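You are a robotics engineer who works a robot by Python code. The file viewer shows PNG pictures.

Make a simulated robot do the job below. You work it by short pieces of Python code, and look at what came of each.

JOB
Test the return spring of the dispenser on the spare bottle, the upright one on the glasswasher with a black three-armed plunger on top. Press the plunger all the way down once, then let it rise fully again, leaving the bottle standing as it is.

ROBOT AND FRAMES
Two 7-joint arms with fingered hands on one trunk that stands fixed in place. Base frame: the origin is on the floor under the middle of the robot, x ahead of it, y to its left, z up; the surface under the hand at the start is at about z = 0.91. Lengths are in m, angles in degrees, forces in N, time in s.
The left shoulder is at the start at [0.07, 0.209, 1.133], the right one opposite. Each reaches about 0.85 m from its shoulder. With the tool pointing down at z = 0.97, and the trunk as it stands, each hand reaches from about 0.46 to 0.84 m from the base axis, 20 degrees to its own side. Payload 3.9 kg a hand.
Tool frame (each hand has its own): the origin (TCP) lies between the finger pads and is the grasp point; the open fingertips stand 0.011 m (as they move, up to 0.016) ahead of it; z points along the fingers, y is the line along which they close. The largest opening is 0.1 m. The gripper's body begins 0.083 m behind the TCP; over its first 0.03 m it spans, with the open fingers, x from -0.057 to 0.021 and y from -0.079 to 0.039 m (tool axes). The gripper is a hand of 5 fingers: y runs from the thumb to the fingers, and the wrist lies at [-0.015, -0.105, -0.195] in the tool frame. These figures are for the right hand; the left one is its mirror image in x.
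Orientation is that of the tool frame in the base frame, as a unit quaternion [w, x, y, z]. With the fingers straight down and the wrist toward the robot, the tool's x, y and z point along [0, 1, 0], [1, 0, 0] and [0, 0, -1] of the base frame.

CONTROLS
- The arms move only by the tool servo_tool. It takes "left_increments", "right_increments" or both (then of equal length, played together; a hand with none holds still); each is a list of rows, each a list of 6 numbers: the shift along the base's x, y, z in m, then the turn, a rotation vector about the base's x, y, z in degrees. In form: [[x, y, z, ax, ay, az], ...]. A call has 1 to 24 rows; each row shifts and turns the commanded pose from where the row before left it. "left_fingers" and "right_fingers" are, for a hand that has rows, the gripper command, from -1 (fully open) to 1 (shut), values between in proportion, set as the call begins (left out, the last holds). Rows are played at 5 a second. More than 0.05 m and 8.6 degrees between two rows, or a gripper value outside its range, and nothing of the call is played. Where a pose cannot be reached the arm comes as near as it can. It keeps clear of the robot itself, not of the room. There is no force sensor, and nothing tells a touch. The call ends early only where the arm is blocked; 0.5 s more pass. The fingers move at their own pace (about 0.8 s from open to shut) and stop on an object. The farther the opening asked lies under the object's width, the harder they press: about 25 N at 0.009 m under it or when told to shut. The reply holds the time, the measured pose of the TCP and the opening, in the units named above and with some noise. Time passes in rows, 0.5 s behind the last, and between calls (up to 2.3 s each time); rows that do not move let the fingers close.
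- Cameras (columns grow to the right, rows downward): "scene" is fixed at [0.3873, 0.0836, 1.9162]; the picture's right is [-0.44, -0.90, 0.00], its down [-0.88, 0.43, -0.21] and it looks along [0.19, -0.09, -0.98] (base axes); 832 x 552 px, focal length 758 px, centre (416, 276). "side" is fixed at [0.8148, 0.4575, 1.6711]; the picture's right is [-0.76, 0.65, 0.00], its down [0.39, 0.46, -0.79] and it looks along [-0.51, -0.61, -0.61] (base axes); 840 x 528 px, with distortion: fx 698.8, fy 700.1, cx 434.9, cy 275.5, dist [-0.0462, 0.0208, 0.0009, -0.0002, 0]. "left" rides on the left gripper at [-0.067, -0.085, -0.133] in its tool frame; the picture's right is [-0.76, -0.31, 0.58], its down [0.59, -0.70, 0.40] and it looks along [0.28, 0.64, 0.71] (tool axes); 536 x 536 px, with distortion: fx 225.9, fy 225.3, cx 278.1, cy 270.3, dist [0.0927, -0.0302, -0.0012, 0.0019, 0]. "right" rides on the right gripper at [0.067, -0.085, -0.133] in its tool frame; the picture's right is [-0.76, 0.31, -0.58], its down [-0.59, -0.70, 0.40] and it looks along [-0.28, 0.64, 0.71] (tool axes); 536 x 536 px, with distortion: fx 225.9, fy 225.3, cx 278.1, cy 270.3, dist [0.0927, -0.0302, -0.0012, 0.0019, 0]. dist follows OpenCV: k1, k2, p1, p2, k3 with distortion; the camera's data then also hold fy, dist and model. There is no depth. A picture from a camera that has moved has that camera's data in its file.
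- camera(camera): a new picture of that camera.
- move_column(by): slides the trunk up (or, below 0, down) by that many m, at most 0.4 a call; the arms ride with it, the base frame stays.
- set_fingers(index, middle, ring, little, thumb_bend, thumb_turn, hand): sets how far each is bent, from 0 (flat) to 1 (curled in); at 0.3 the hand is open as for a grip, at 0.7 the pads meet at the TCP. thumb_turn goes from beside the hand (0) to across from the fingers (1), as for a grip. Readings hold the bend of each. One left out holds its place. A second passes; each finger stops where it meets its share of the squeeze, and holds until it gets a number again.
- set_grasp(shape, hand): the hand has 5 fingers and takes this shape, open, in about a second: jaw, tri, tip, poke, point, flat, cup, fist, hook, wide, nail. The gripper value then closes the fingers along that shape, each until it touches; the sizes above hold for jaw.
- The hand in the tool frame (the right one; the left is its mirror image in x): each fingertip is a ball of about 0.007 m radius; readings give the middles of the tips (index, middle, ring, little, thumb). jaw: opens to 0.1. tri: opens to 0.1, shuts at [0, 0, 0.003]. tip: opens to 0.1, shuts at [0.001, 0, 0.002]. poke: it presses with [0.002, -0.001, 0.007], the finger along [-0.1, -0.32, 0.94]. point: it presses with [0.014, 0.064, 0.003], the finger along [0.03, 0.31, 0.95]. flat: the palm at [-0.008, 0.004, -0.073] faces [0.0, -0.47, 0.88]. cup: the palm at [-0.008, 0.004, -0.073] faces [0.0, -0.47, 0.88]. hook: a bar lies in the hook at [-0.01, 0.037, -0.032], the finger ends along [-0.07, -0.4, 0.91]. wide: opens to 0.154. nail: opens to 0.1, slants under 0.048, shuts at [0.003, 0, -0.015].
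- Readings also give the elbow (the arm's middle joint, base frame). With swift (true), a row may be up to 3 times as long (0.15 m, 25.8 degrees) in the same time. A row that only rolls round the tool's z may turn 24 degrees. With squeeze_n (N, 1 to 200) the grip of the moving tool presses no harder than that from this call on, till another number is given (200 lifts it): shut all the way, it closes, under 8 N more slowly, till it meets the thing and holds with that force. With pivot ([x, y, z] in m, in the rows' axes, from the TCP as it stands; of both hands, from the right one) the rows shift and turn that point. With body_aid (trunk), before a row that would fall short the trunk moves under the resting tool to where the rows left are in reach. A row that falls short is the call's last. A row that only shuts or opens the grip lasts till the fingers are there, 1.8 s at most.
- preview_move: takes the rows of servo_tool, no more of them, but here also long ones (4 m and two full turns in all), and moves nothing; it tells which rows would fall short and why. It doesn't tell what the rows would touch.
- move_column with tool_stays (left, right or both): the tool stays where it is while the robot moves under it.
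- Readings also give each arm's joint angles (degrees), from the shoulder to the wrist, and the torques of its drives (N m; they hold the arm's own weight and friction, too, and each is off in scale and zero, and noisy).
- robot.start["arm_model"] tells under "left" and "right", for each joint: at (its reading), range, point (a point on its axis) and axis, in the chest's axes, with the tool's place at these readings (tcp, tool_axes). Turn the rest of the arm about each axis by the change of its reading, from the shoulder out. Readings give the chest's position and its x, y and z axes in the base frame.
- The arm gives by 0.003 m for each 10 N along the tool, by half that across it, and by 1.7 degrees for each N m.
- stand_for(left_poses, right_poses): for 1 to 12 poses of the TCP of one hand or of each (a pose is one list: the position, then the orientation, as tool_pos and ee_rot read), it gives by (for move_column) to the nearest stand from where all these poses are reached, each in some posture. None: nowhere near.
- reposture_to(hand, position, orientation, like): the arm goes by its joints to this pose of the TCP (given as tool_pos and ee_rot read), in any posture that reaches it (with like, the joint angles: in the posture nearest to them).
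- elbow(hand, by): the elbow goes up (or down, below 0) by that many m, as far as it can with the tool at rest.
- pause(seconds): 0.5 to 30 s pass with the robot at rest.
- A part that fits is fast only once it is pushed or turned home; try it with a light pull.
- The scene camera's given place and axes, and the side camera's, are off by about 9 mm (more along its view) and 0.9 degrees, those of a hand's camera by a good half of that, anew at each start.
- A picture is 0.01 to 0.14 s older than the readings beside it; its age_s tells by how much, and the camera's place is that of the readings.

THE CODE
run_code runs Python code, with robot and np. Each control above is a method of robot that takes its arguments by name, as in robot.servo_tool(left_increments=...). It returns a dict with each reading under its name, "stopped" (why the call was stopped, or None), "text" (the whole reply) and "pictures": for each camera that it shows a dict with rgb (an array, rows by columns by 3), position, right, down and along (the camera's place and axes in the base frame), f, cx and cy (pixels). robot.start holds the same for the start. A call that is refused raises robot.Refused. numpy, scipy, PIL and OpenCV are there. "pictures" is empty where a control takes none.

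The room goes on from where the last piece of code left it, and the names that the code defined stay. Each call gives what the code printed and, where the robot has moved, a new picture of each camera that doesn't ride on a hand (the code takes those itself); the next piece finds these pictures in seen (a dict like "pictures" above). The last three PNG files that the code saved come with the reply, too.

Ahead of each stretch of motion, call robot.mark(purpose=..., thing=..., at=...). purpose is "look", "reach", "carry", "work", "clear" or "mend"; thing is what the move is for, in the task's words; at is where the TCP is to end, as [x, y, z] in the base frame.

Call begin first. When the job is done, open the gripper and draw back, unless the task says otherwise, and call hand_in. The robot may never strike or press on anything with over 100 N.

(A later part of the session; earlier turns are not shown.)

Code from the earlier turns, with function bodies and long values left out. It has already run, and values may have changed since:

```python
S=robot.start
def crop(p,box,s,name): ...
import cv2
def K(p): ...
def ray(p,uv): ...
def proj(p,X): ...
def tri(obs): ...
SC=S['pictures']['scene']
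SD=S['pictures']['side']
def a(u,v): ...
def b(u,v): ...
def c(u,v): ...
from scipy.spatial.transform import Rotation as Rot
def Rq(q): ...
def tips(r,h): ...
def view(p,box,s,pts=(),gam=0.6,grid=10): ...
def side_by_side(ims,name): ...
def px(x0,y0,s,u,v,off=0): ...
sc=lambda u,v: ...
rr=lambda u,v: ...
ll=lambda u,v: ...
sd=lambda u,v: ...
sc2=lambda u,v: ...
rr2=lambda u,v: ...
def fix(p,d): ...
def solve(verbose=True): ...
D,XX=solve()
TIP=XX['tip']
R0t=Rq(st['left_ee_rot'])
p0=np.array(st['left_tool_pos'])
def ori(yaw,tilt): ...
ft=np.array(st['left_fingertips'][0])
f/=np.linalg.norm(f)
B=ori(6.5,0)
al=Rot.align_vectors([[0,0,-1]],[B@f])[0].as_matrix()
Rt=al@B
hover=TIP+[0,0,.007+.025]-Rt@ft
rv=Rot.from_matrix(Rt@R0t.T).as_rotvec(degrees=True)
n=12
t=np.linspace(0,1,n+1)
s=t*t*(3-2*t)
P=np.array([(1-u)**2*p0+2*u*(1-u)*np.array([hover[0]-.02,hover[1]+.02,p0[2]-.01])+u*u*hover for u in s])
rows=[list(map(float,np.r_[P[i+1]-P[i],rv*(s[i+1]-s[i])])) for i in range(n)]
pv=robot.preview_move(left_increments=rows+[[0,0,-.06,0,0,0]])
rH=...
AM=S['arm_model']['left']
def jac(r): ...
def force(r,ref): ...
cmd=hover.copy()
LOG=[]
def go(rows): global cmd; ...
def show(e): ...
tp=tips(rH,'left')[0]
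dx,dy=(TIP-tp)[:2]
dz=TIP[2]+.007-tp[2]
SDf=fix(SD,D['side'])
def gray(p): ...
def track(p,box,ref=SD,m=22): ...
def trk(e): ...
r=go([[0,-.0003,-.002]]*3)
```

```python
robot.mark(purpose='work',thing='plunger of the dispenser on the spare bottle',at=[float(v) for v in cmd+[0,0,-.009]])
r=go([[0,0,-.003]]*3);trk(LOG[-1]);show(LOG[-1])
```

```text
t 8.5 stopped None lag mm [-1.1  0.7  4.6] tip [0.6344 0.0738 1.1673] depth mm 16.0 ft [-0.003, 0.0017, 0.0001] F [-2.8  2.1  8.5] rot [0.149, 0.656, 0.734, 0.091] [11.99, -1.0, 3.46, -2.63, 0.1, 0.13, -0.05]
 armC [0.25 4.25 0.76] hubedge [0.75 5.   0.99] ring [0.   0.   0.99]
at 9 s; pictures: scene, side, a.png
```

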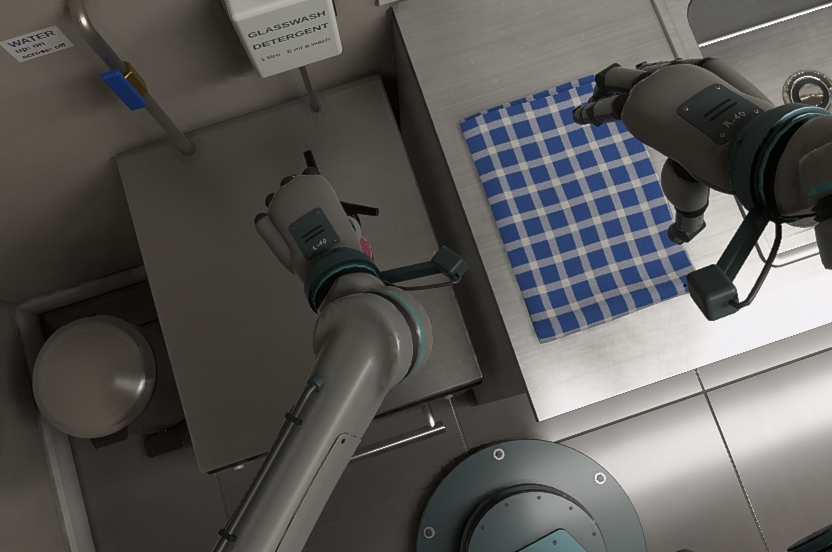

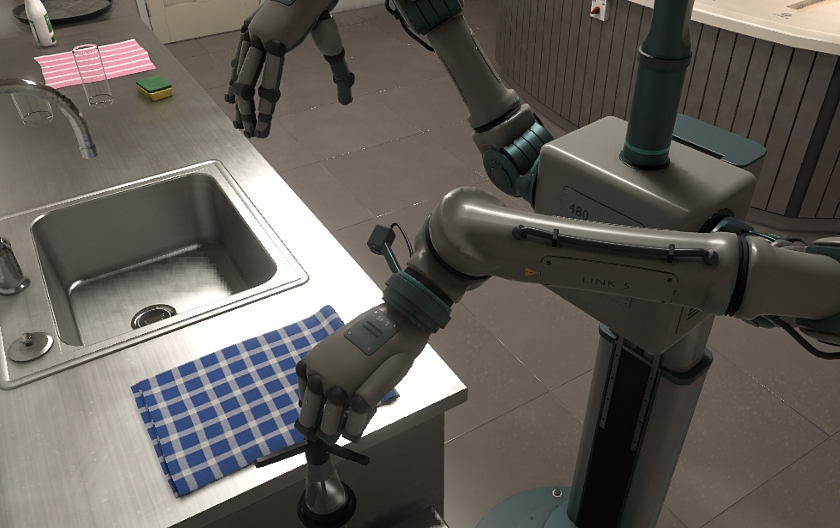

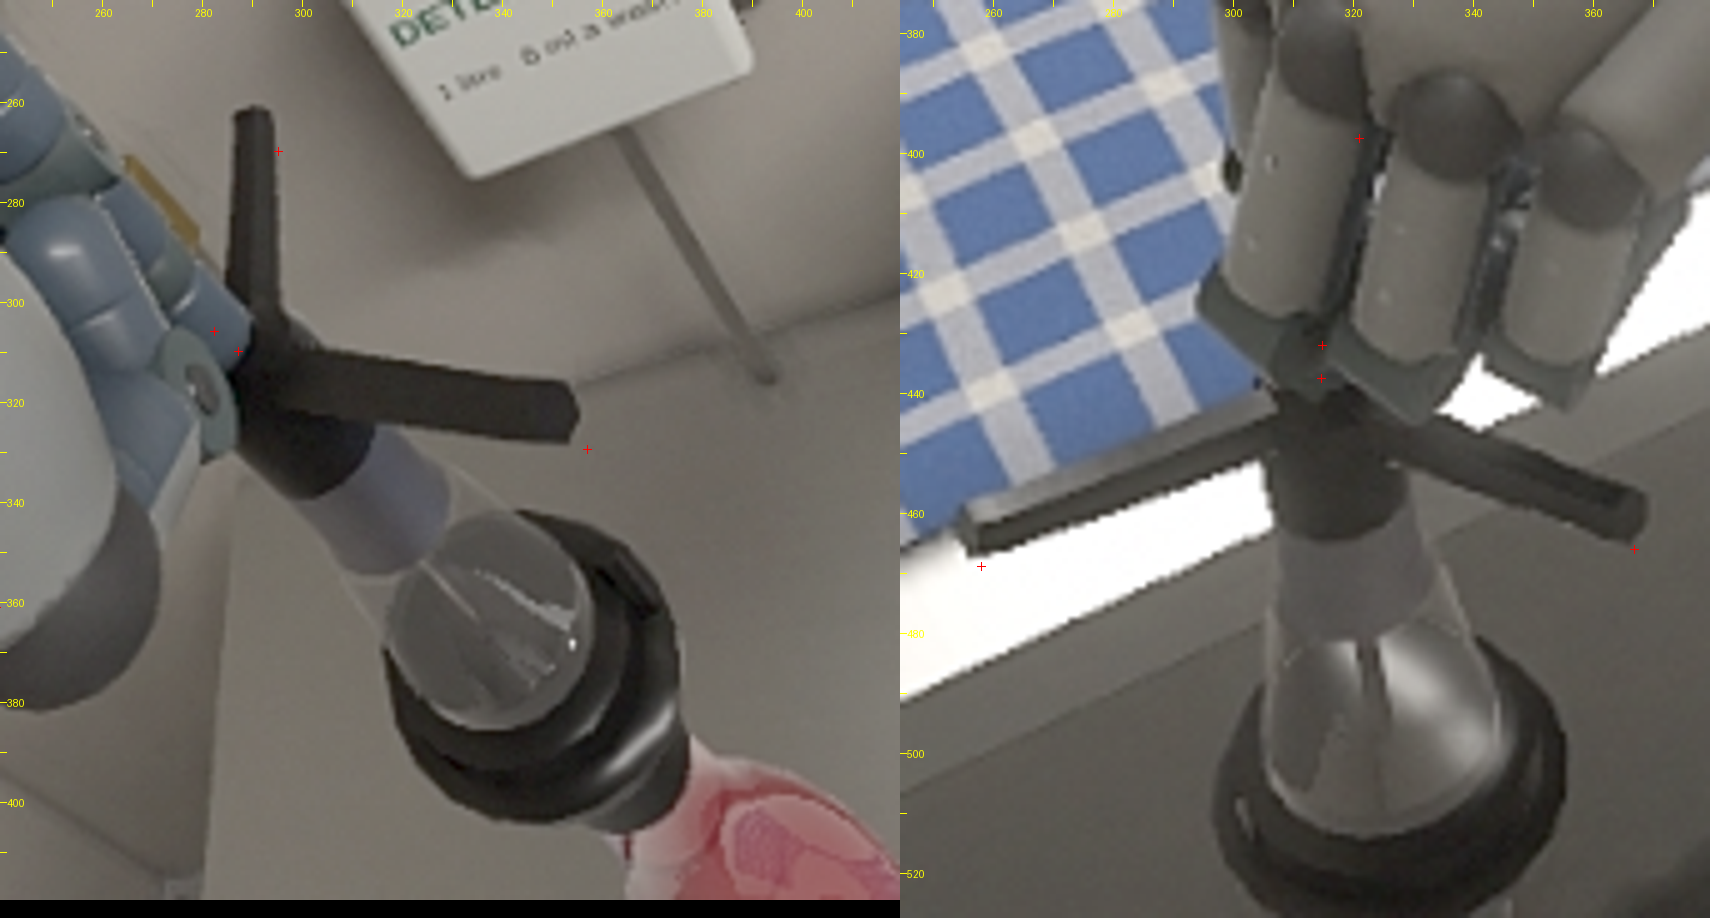

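```python
robot.mark(purpose='work',thing='plunger of the dispenser on the spare bottle',at=[float(v) for v in cmd+[0,0,-.018]])
for i in range(4):
    z0=LOG[-1]['tip'][2]
    r=go([[0,0,-.003]]*2);e=LOG[-1];trk(e)
    ring=track(e['SD'],(294,490,360,524),m=8)
    adv=z0-e['tip'][2];print(' advance mm',round(adv*1000,1))
    if r['stopped'] or adv<.0025 or force(r,rH)[2]>28 or np.hypot(*ring[:2])>2.5: break
show(LOG[-1])
```

```text
t 9.2 stopped None lag mm [-0.2  0.4  6.4] tip [0.6353 0.0735 1.1631] depth mm 20.2 ft [-0.003, 0.0017, 0.0001] F [-3.1  2.5  9.8] rot [0.149, 0.655, 0.735, 0.091] [11.39, -1.37, 2.87, -2.38, 0.36, 0.22, -0.07]
 armC [0.75 7.   0.71] hubedge [1.   7.75 0.98] ring [0.   0.   0.99]
 advance mm 4.2
t 10.1 stopped None lag mm [-1.5 -0.1 12.6] tip [0.6356 0.0741 1.1618] depth mm 21.5 ft [-0.0019, 0.0028, 0.002] F [-3.7  4.7 18.8] rot [0.153, 0.655, 0.734, 0.093] [5.61, -2.53, 0.63, 0.28, 1.71, 0.7, -0.14]
 armC [0.75 7.5  0.71] hubedge [1.   8.   0.98] ring [-0.25  0.    0.98]
 advance mm 1.3
at 10 s; pictures: scene, side, a.png
```

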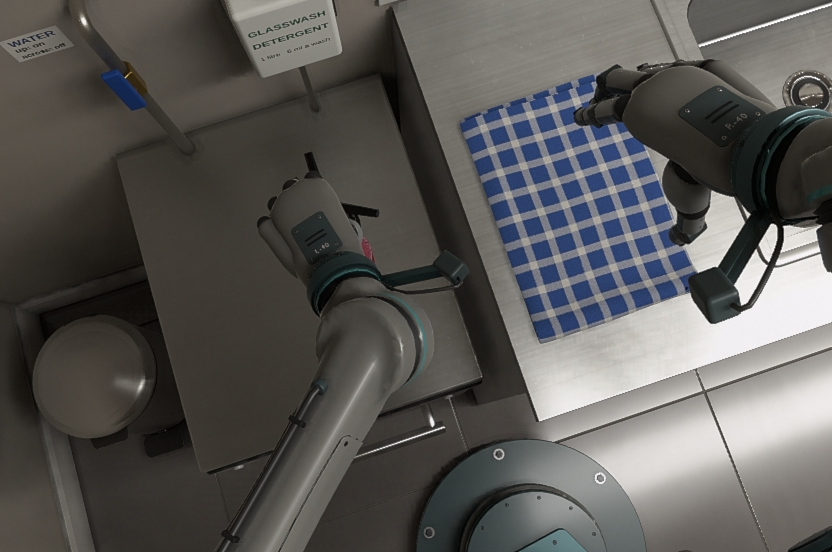

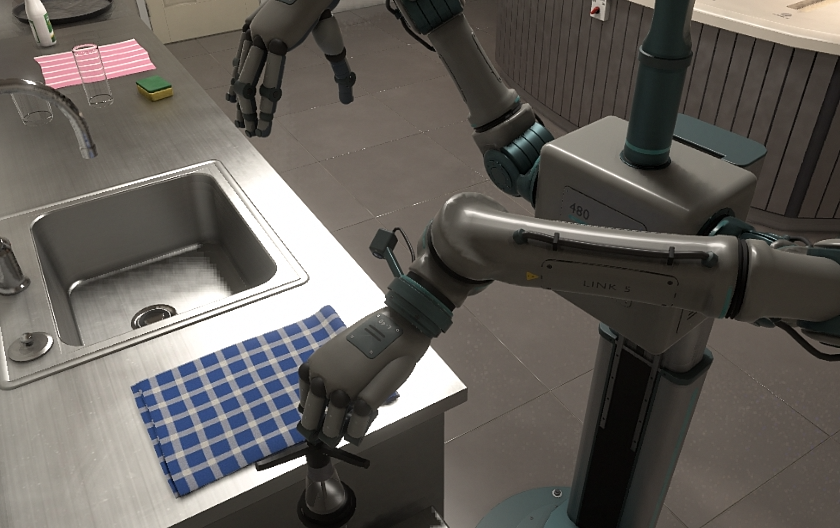

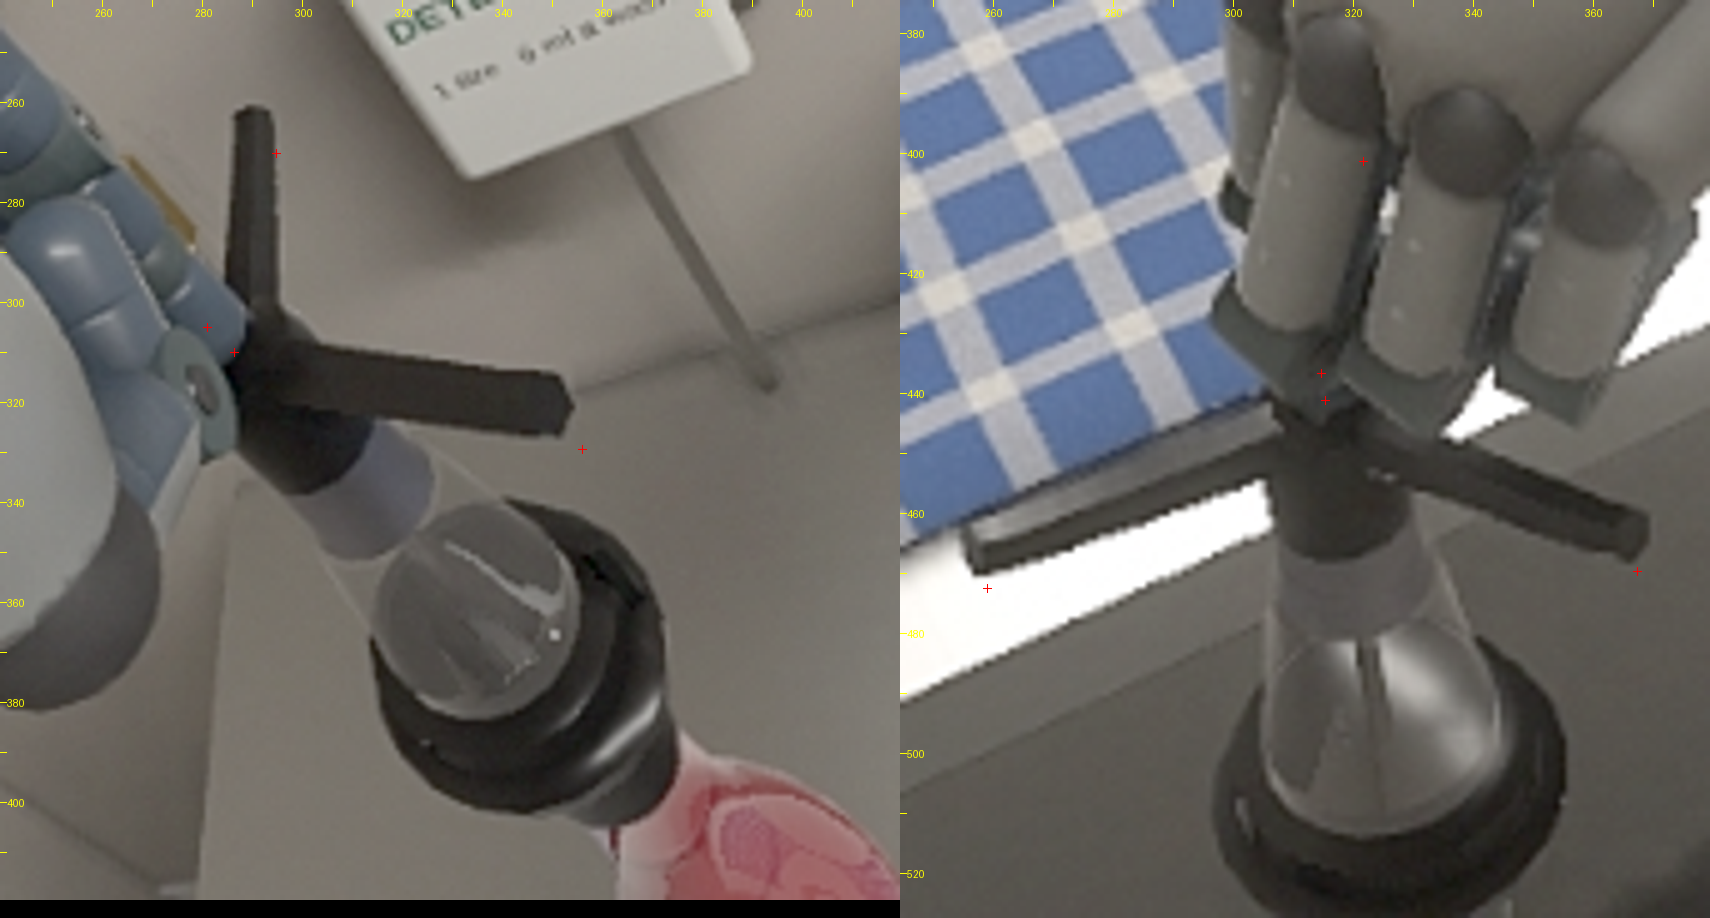

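```python
up=[.004]*7+[.007,.011,.015,.015]
robot.mark(purpose='clear',thing='plunger of the dispenser on the spare bottle',at=[float(v) for v in cmd+[0,0,sum(up)]])
r=go([[0,0,u] for u in up]);trk(LOG[-1]);print(r['text'])
e=LOG[-1];pts=[XX[k] for k in ('tip','A','B','C')]
side_by_side([view(fix(e['L'],D['left']),(260,280,440,460),5,pts),view(fix(e['SD'],D['side']),(245,375,380,528),6,pts)],'a.png')
```

```text
t 12.8 stopped None lag mm [ 1.4  0.5 -1. ] tip [0.6356 0.0736 1.2259] depth mm -42.7 ft [-0.0029, 0.0006, -0.0006] F [-3.8  1.7  0.9] rot [0.147, 0.656, 0.735, 0.088] [16.86, -0.96, 5.12, -5.08, -0.64, -0.43, 0.01]
 armC [0. 0. 1.] hubedge [0.   0.   0.99] ring [0. 0. 1.]
time: 12.8
left_tool_pos: [0.635, 0.0764, 1.2249]
left_ee_rot: [0.147, 0.656, 0.735, 0.088]
left_opening: 0.0
left_shape: poke
left_bend: [0.73, 0.91, 0.94, 0.96, 1.0, 1.0]
left_fingertips: [[-0.0029, 0.0006, -0.0006], [0.0088, -0.0117, -0.0323], [0.0238, -0.0163, -0.0412], [0.0337, -0.0169, -0.0487], [-0.0075, -0.0025, -0.039]]
left_joint angles: [138.5, 32.2, 67.6, 90.7, 60.2, 76.8, -132.0]
left_joint torques: [16.86, -0.96, 5.12, -5.08, -0.64, -0.43, 0.01]
left_elbow: [0.2505, 0.3369, 1.3193]
right_tool_pos: [0.4885, -0.1405, 1.3626]
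right_ee_rot: [0.001, 0.665, 0.747, 0.0]
right_opening: 0.0994
right_shape: jaw
right_bend: [0.3, 0.3, 0.3, 0.3, 0.3, 0.98]
right_fingertips: [[0.006, 0.0556, -0.0001], [-0.0115, 0.0568, 0.0042], [-0.0279, 0.057, 0.0], [-0.0433, 0.053, -0.0213], [0.0005, -0.0573, 0.0024]]
right_joint angles: [164.3, 31.4, 57.1, 75.6, -21.2, -103.9, 61.6]
right_joint torques: [10.95, -2.61, 4.37, -5.45, -0.31, 0.27, 0.11]
right_elbow: [0.1553, -0.3375, 1.3787]
left joints allow a turn about the tool's z of: [30.0, -90.0]
trunk travel left (down, up): [-0.775, 0.065]
chest position: [-0.0002, 0.0007, 1.1326]
chest axes: [[1.0, 0.0, 0.0001], [0.0, 1.0, 0.0], [-0.0001, 0.0, 1.0]]
at 13 s; pictures: scene, side, a.png
```

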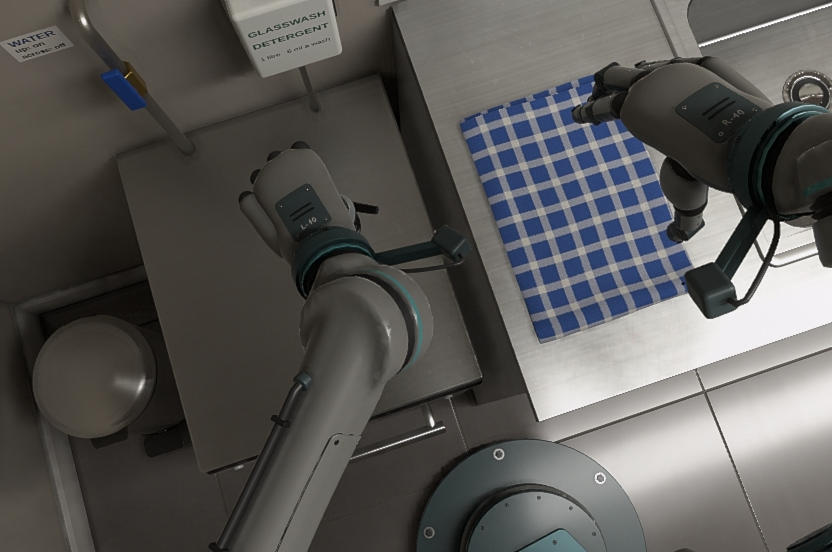

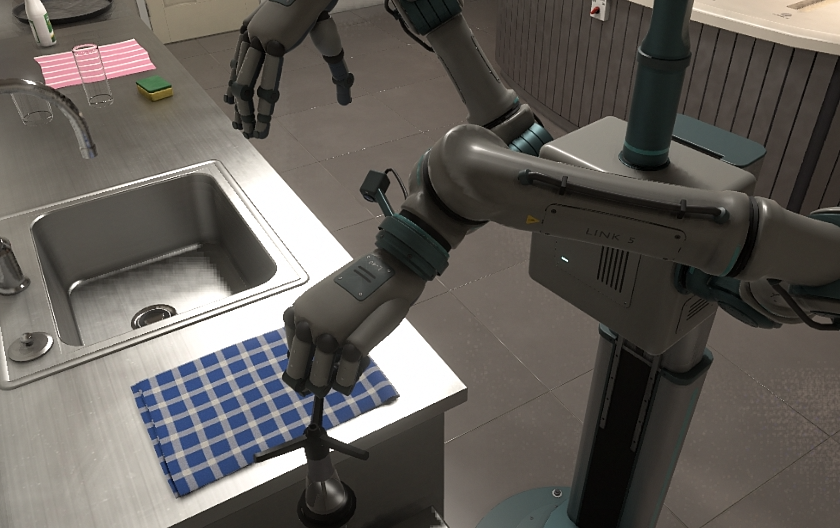

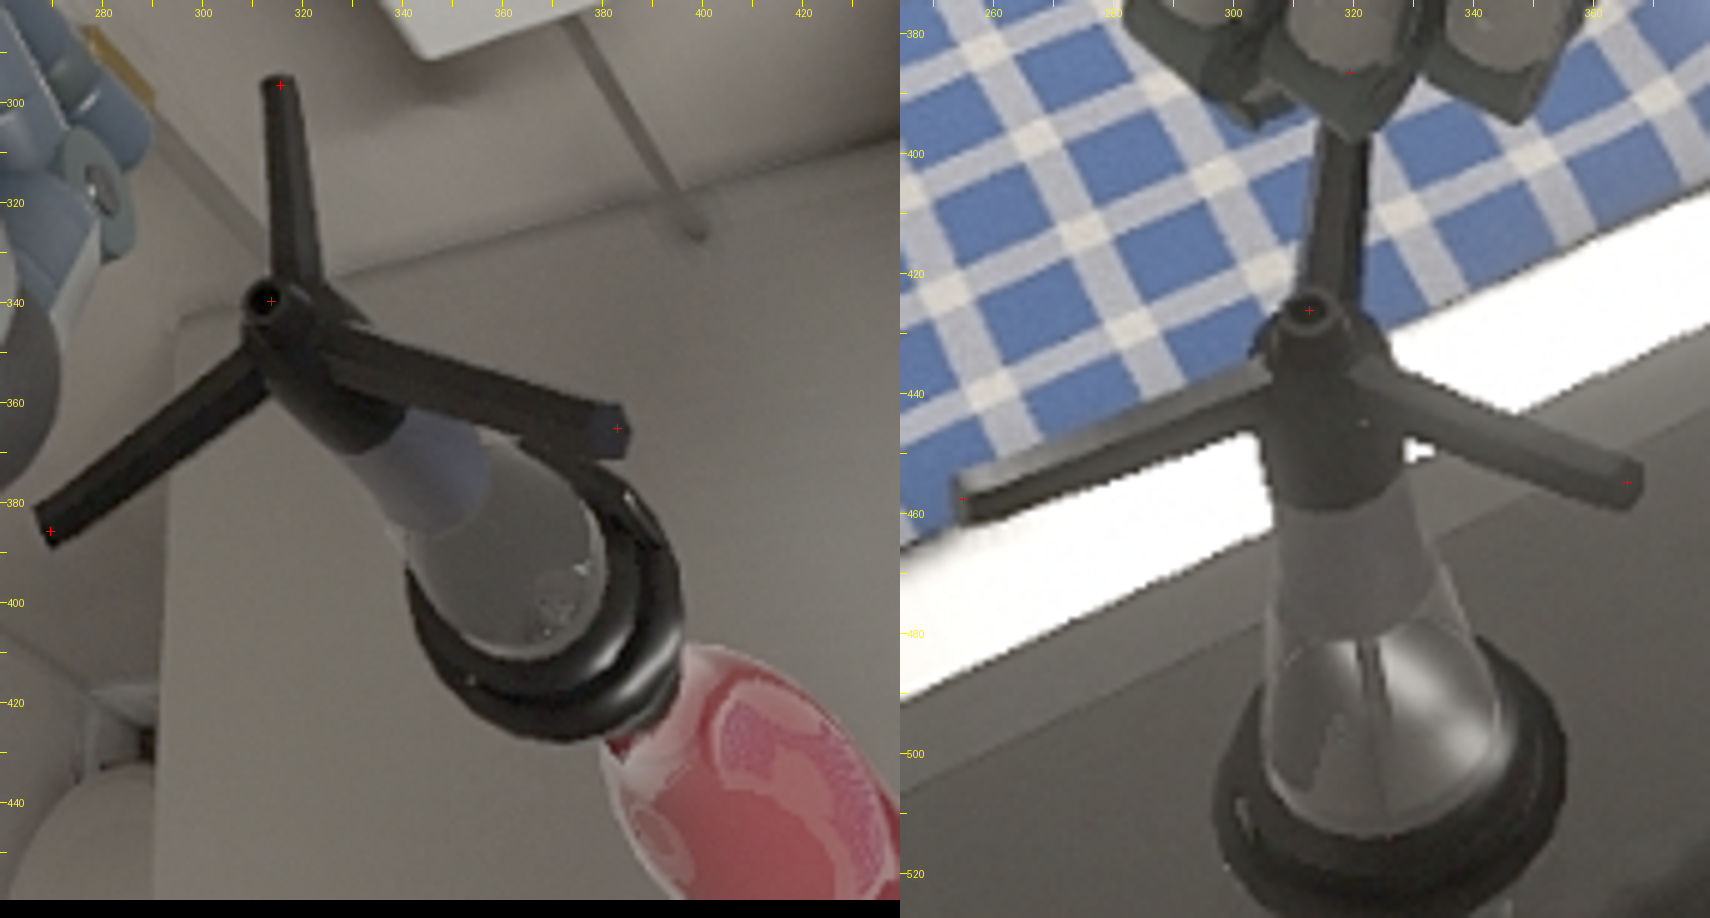

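```python
end=np.array([0.52,0.19,1.29]);n=8
t=np.linspace(0,1,n+1); s=t*t*(3-2*t)
P=np.array([(1-u)**2*cmd+2*u*(1-u)*(cmd+[-.02,.02,.055])+u*u*end for u in s])
rows=[[float(v) for v in P[i+1]-P[i]]+[0,0,0] for i in range(n)]
pv=robot.preview_move(left_increments=rows);print(pv['text'])
if 'every row is in reach' in pv['text']:
    robot.mark(purpose='clear',thing='spare bottle',at=[float(v) for v in end])
    r=robot.servo_tool(left_increments=rows,left_fingers=-1)
    if r['left_opening']<.05: r=robot.set_grasp(shape='jaw',hand='left')
    print(r['text'])
    s_=robot.camera(camera='side')['pictures']['side'];c_=robot.camera(camera='scene')['pictures']['scene']
    trk({'SD':s_});print('scene plunger',track(c_,(278,145,382,245),ref=SC),'bottle',track(c_,(330,255,385,303),ref=SC))
    side_by_side([view(SC,(270,135,390,310),5),view(c_,(270,135,390,310),5)],'a.png')
```

```text
every row is in reach
left fingertips at the last pose, as now bent (base frame): [[0.522, 0.187, 1.29], [0.498, 0.2, 1.315], [0.49, 0.215, 1.321], [0.486, 0.225, 1.327], [0.506, 0.185, 1.326]]
time: 15.7
left_tool_pos: [0.5221, 0.1908, 1.292]
left_ee_rot: [0.146, 0.655, 0.736, 0.087]
left_opening: 0.0941
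left_shape: jaw
left_bend: [0.34, 0.37, 0.32, 0.4, 0.32, 1.0]
left_fingertips: [[-0.0049, 0.0526, 0.001], [0.0093, 0.0492, 0.0035], [0.0272, 0.0535, 0.0027], [0.0434, 0.0462, -0.017], [-0.0006, -0.0532, 0.0032]]
left_joint angles: [156.6, 56.3, 66.9, 107.5, 63.8, 90.4, -148.8]
left_joint torques: [11.77, -5.85, 4.67, -4.83, -0.76, -0.5, -0.02]
left_elbow: [0.1495, 0.4338, 1.2955]
right_tool_pos: [0.4887, -0.1404, 1.3625]
right_ee_rot: [0.001, 0.665, 0.747, 0.0]
right_opening: 0.0994
right_shape: jaw
right_bend: [0.3, 0.3, 0.3, 0.3, 0.3, 0.98]
right_fingertips: [[0.006, 0.0556, -0.0001], [-0.0115, 0.0568, 0.0042], [-0.0279, 0.057, 0.0], [-0.0433, 0.053, -0.0213], [0.0005, -0.0573, 0.0024]]
right_joint angles: [164.3, 31.5, 57.1, 75.7, -21.2, -103.9, 61.6]
right_joint torques: [10.98, -2.93, 4.33, -5.5, -0.3, 0.26, 0.11]
right_elbow: [0.1556, -0.34, 1.3792]
trunk travel left (down, up): [-0.775, 0.065]
chest position: [-0.0001, 0.0008, 1.1331]
chest axes: [[1.0, 0.0, 0.0], [0.0, 1.0, -0.0001], [0.0, 0.0001, 1.0]]
 armC [0. 0. 1.] hubedge [0.   0.   0.99] ring [0. 0. 1.]
scene plunger [0. 0. 1.] bottle [0. 0. 1.]
at 16 s; pictures: scene, side, a.png
```

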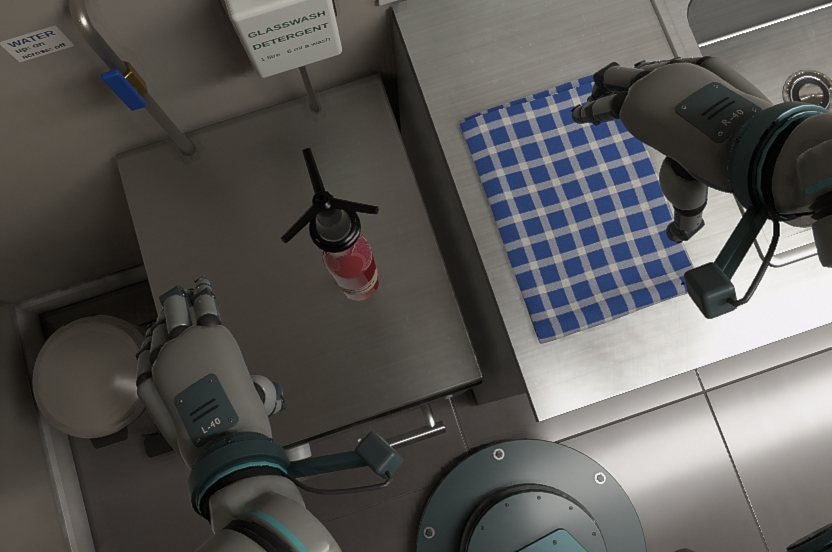

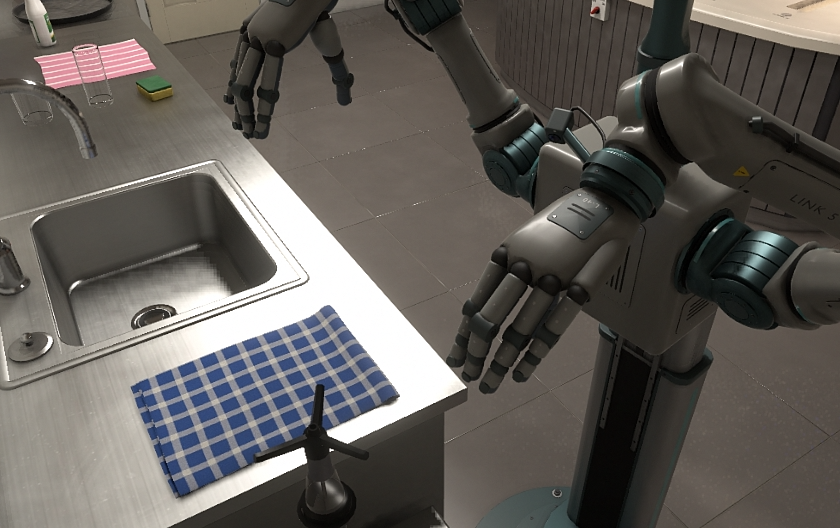

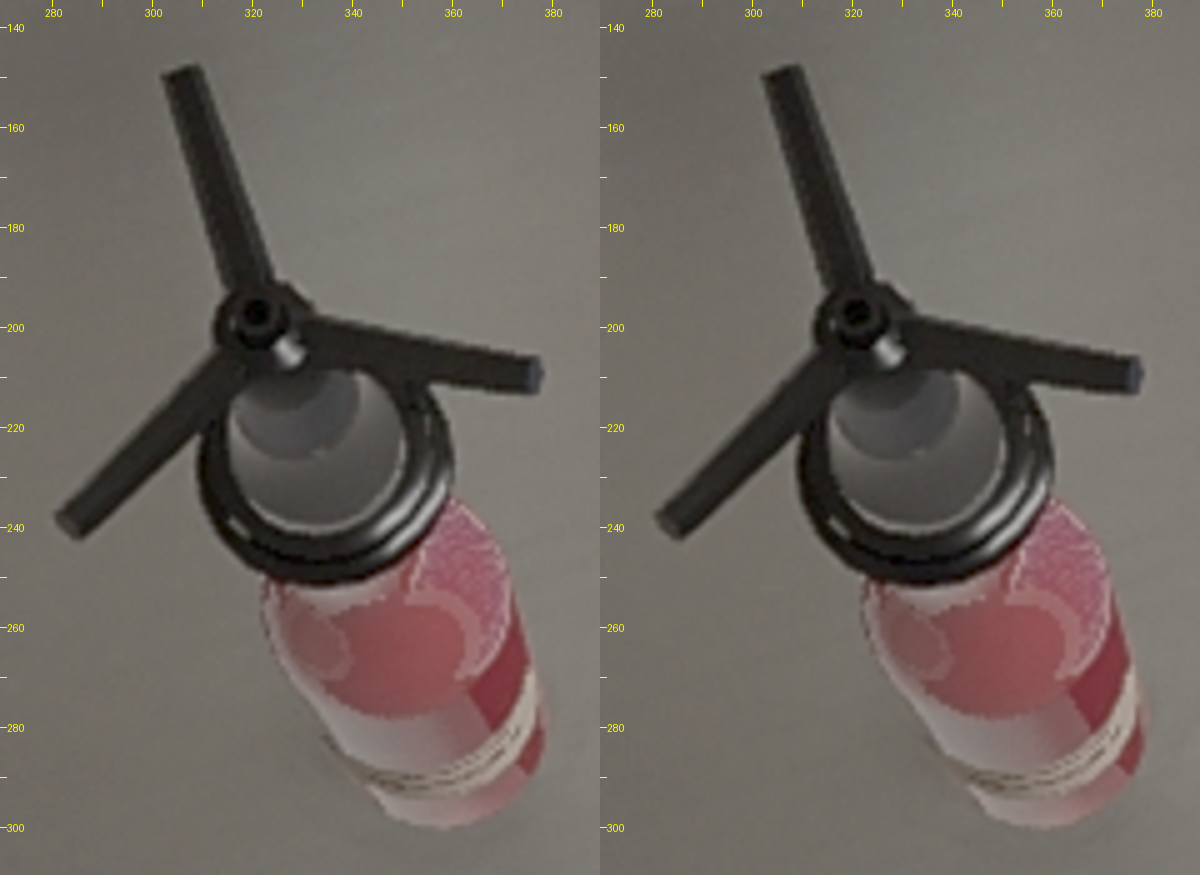

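Request:
hand_in()

```text
Handed in.
```

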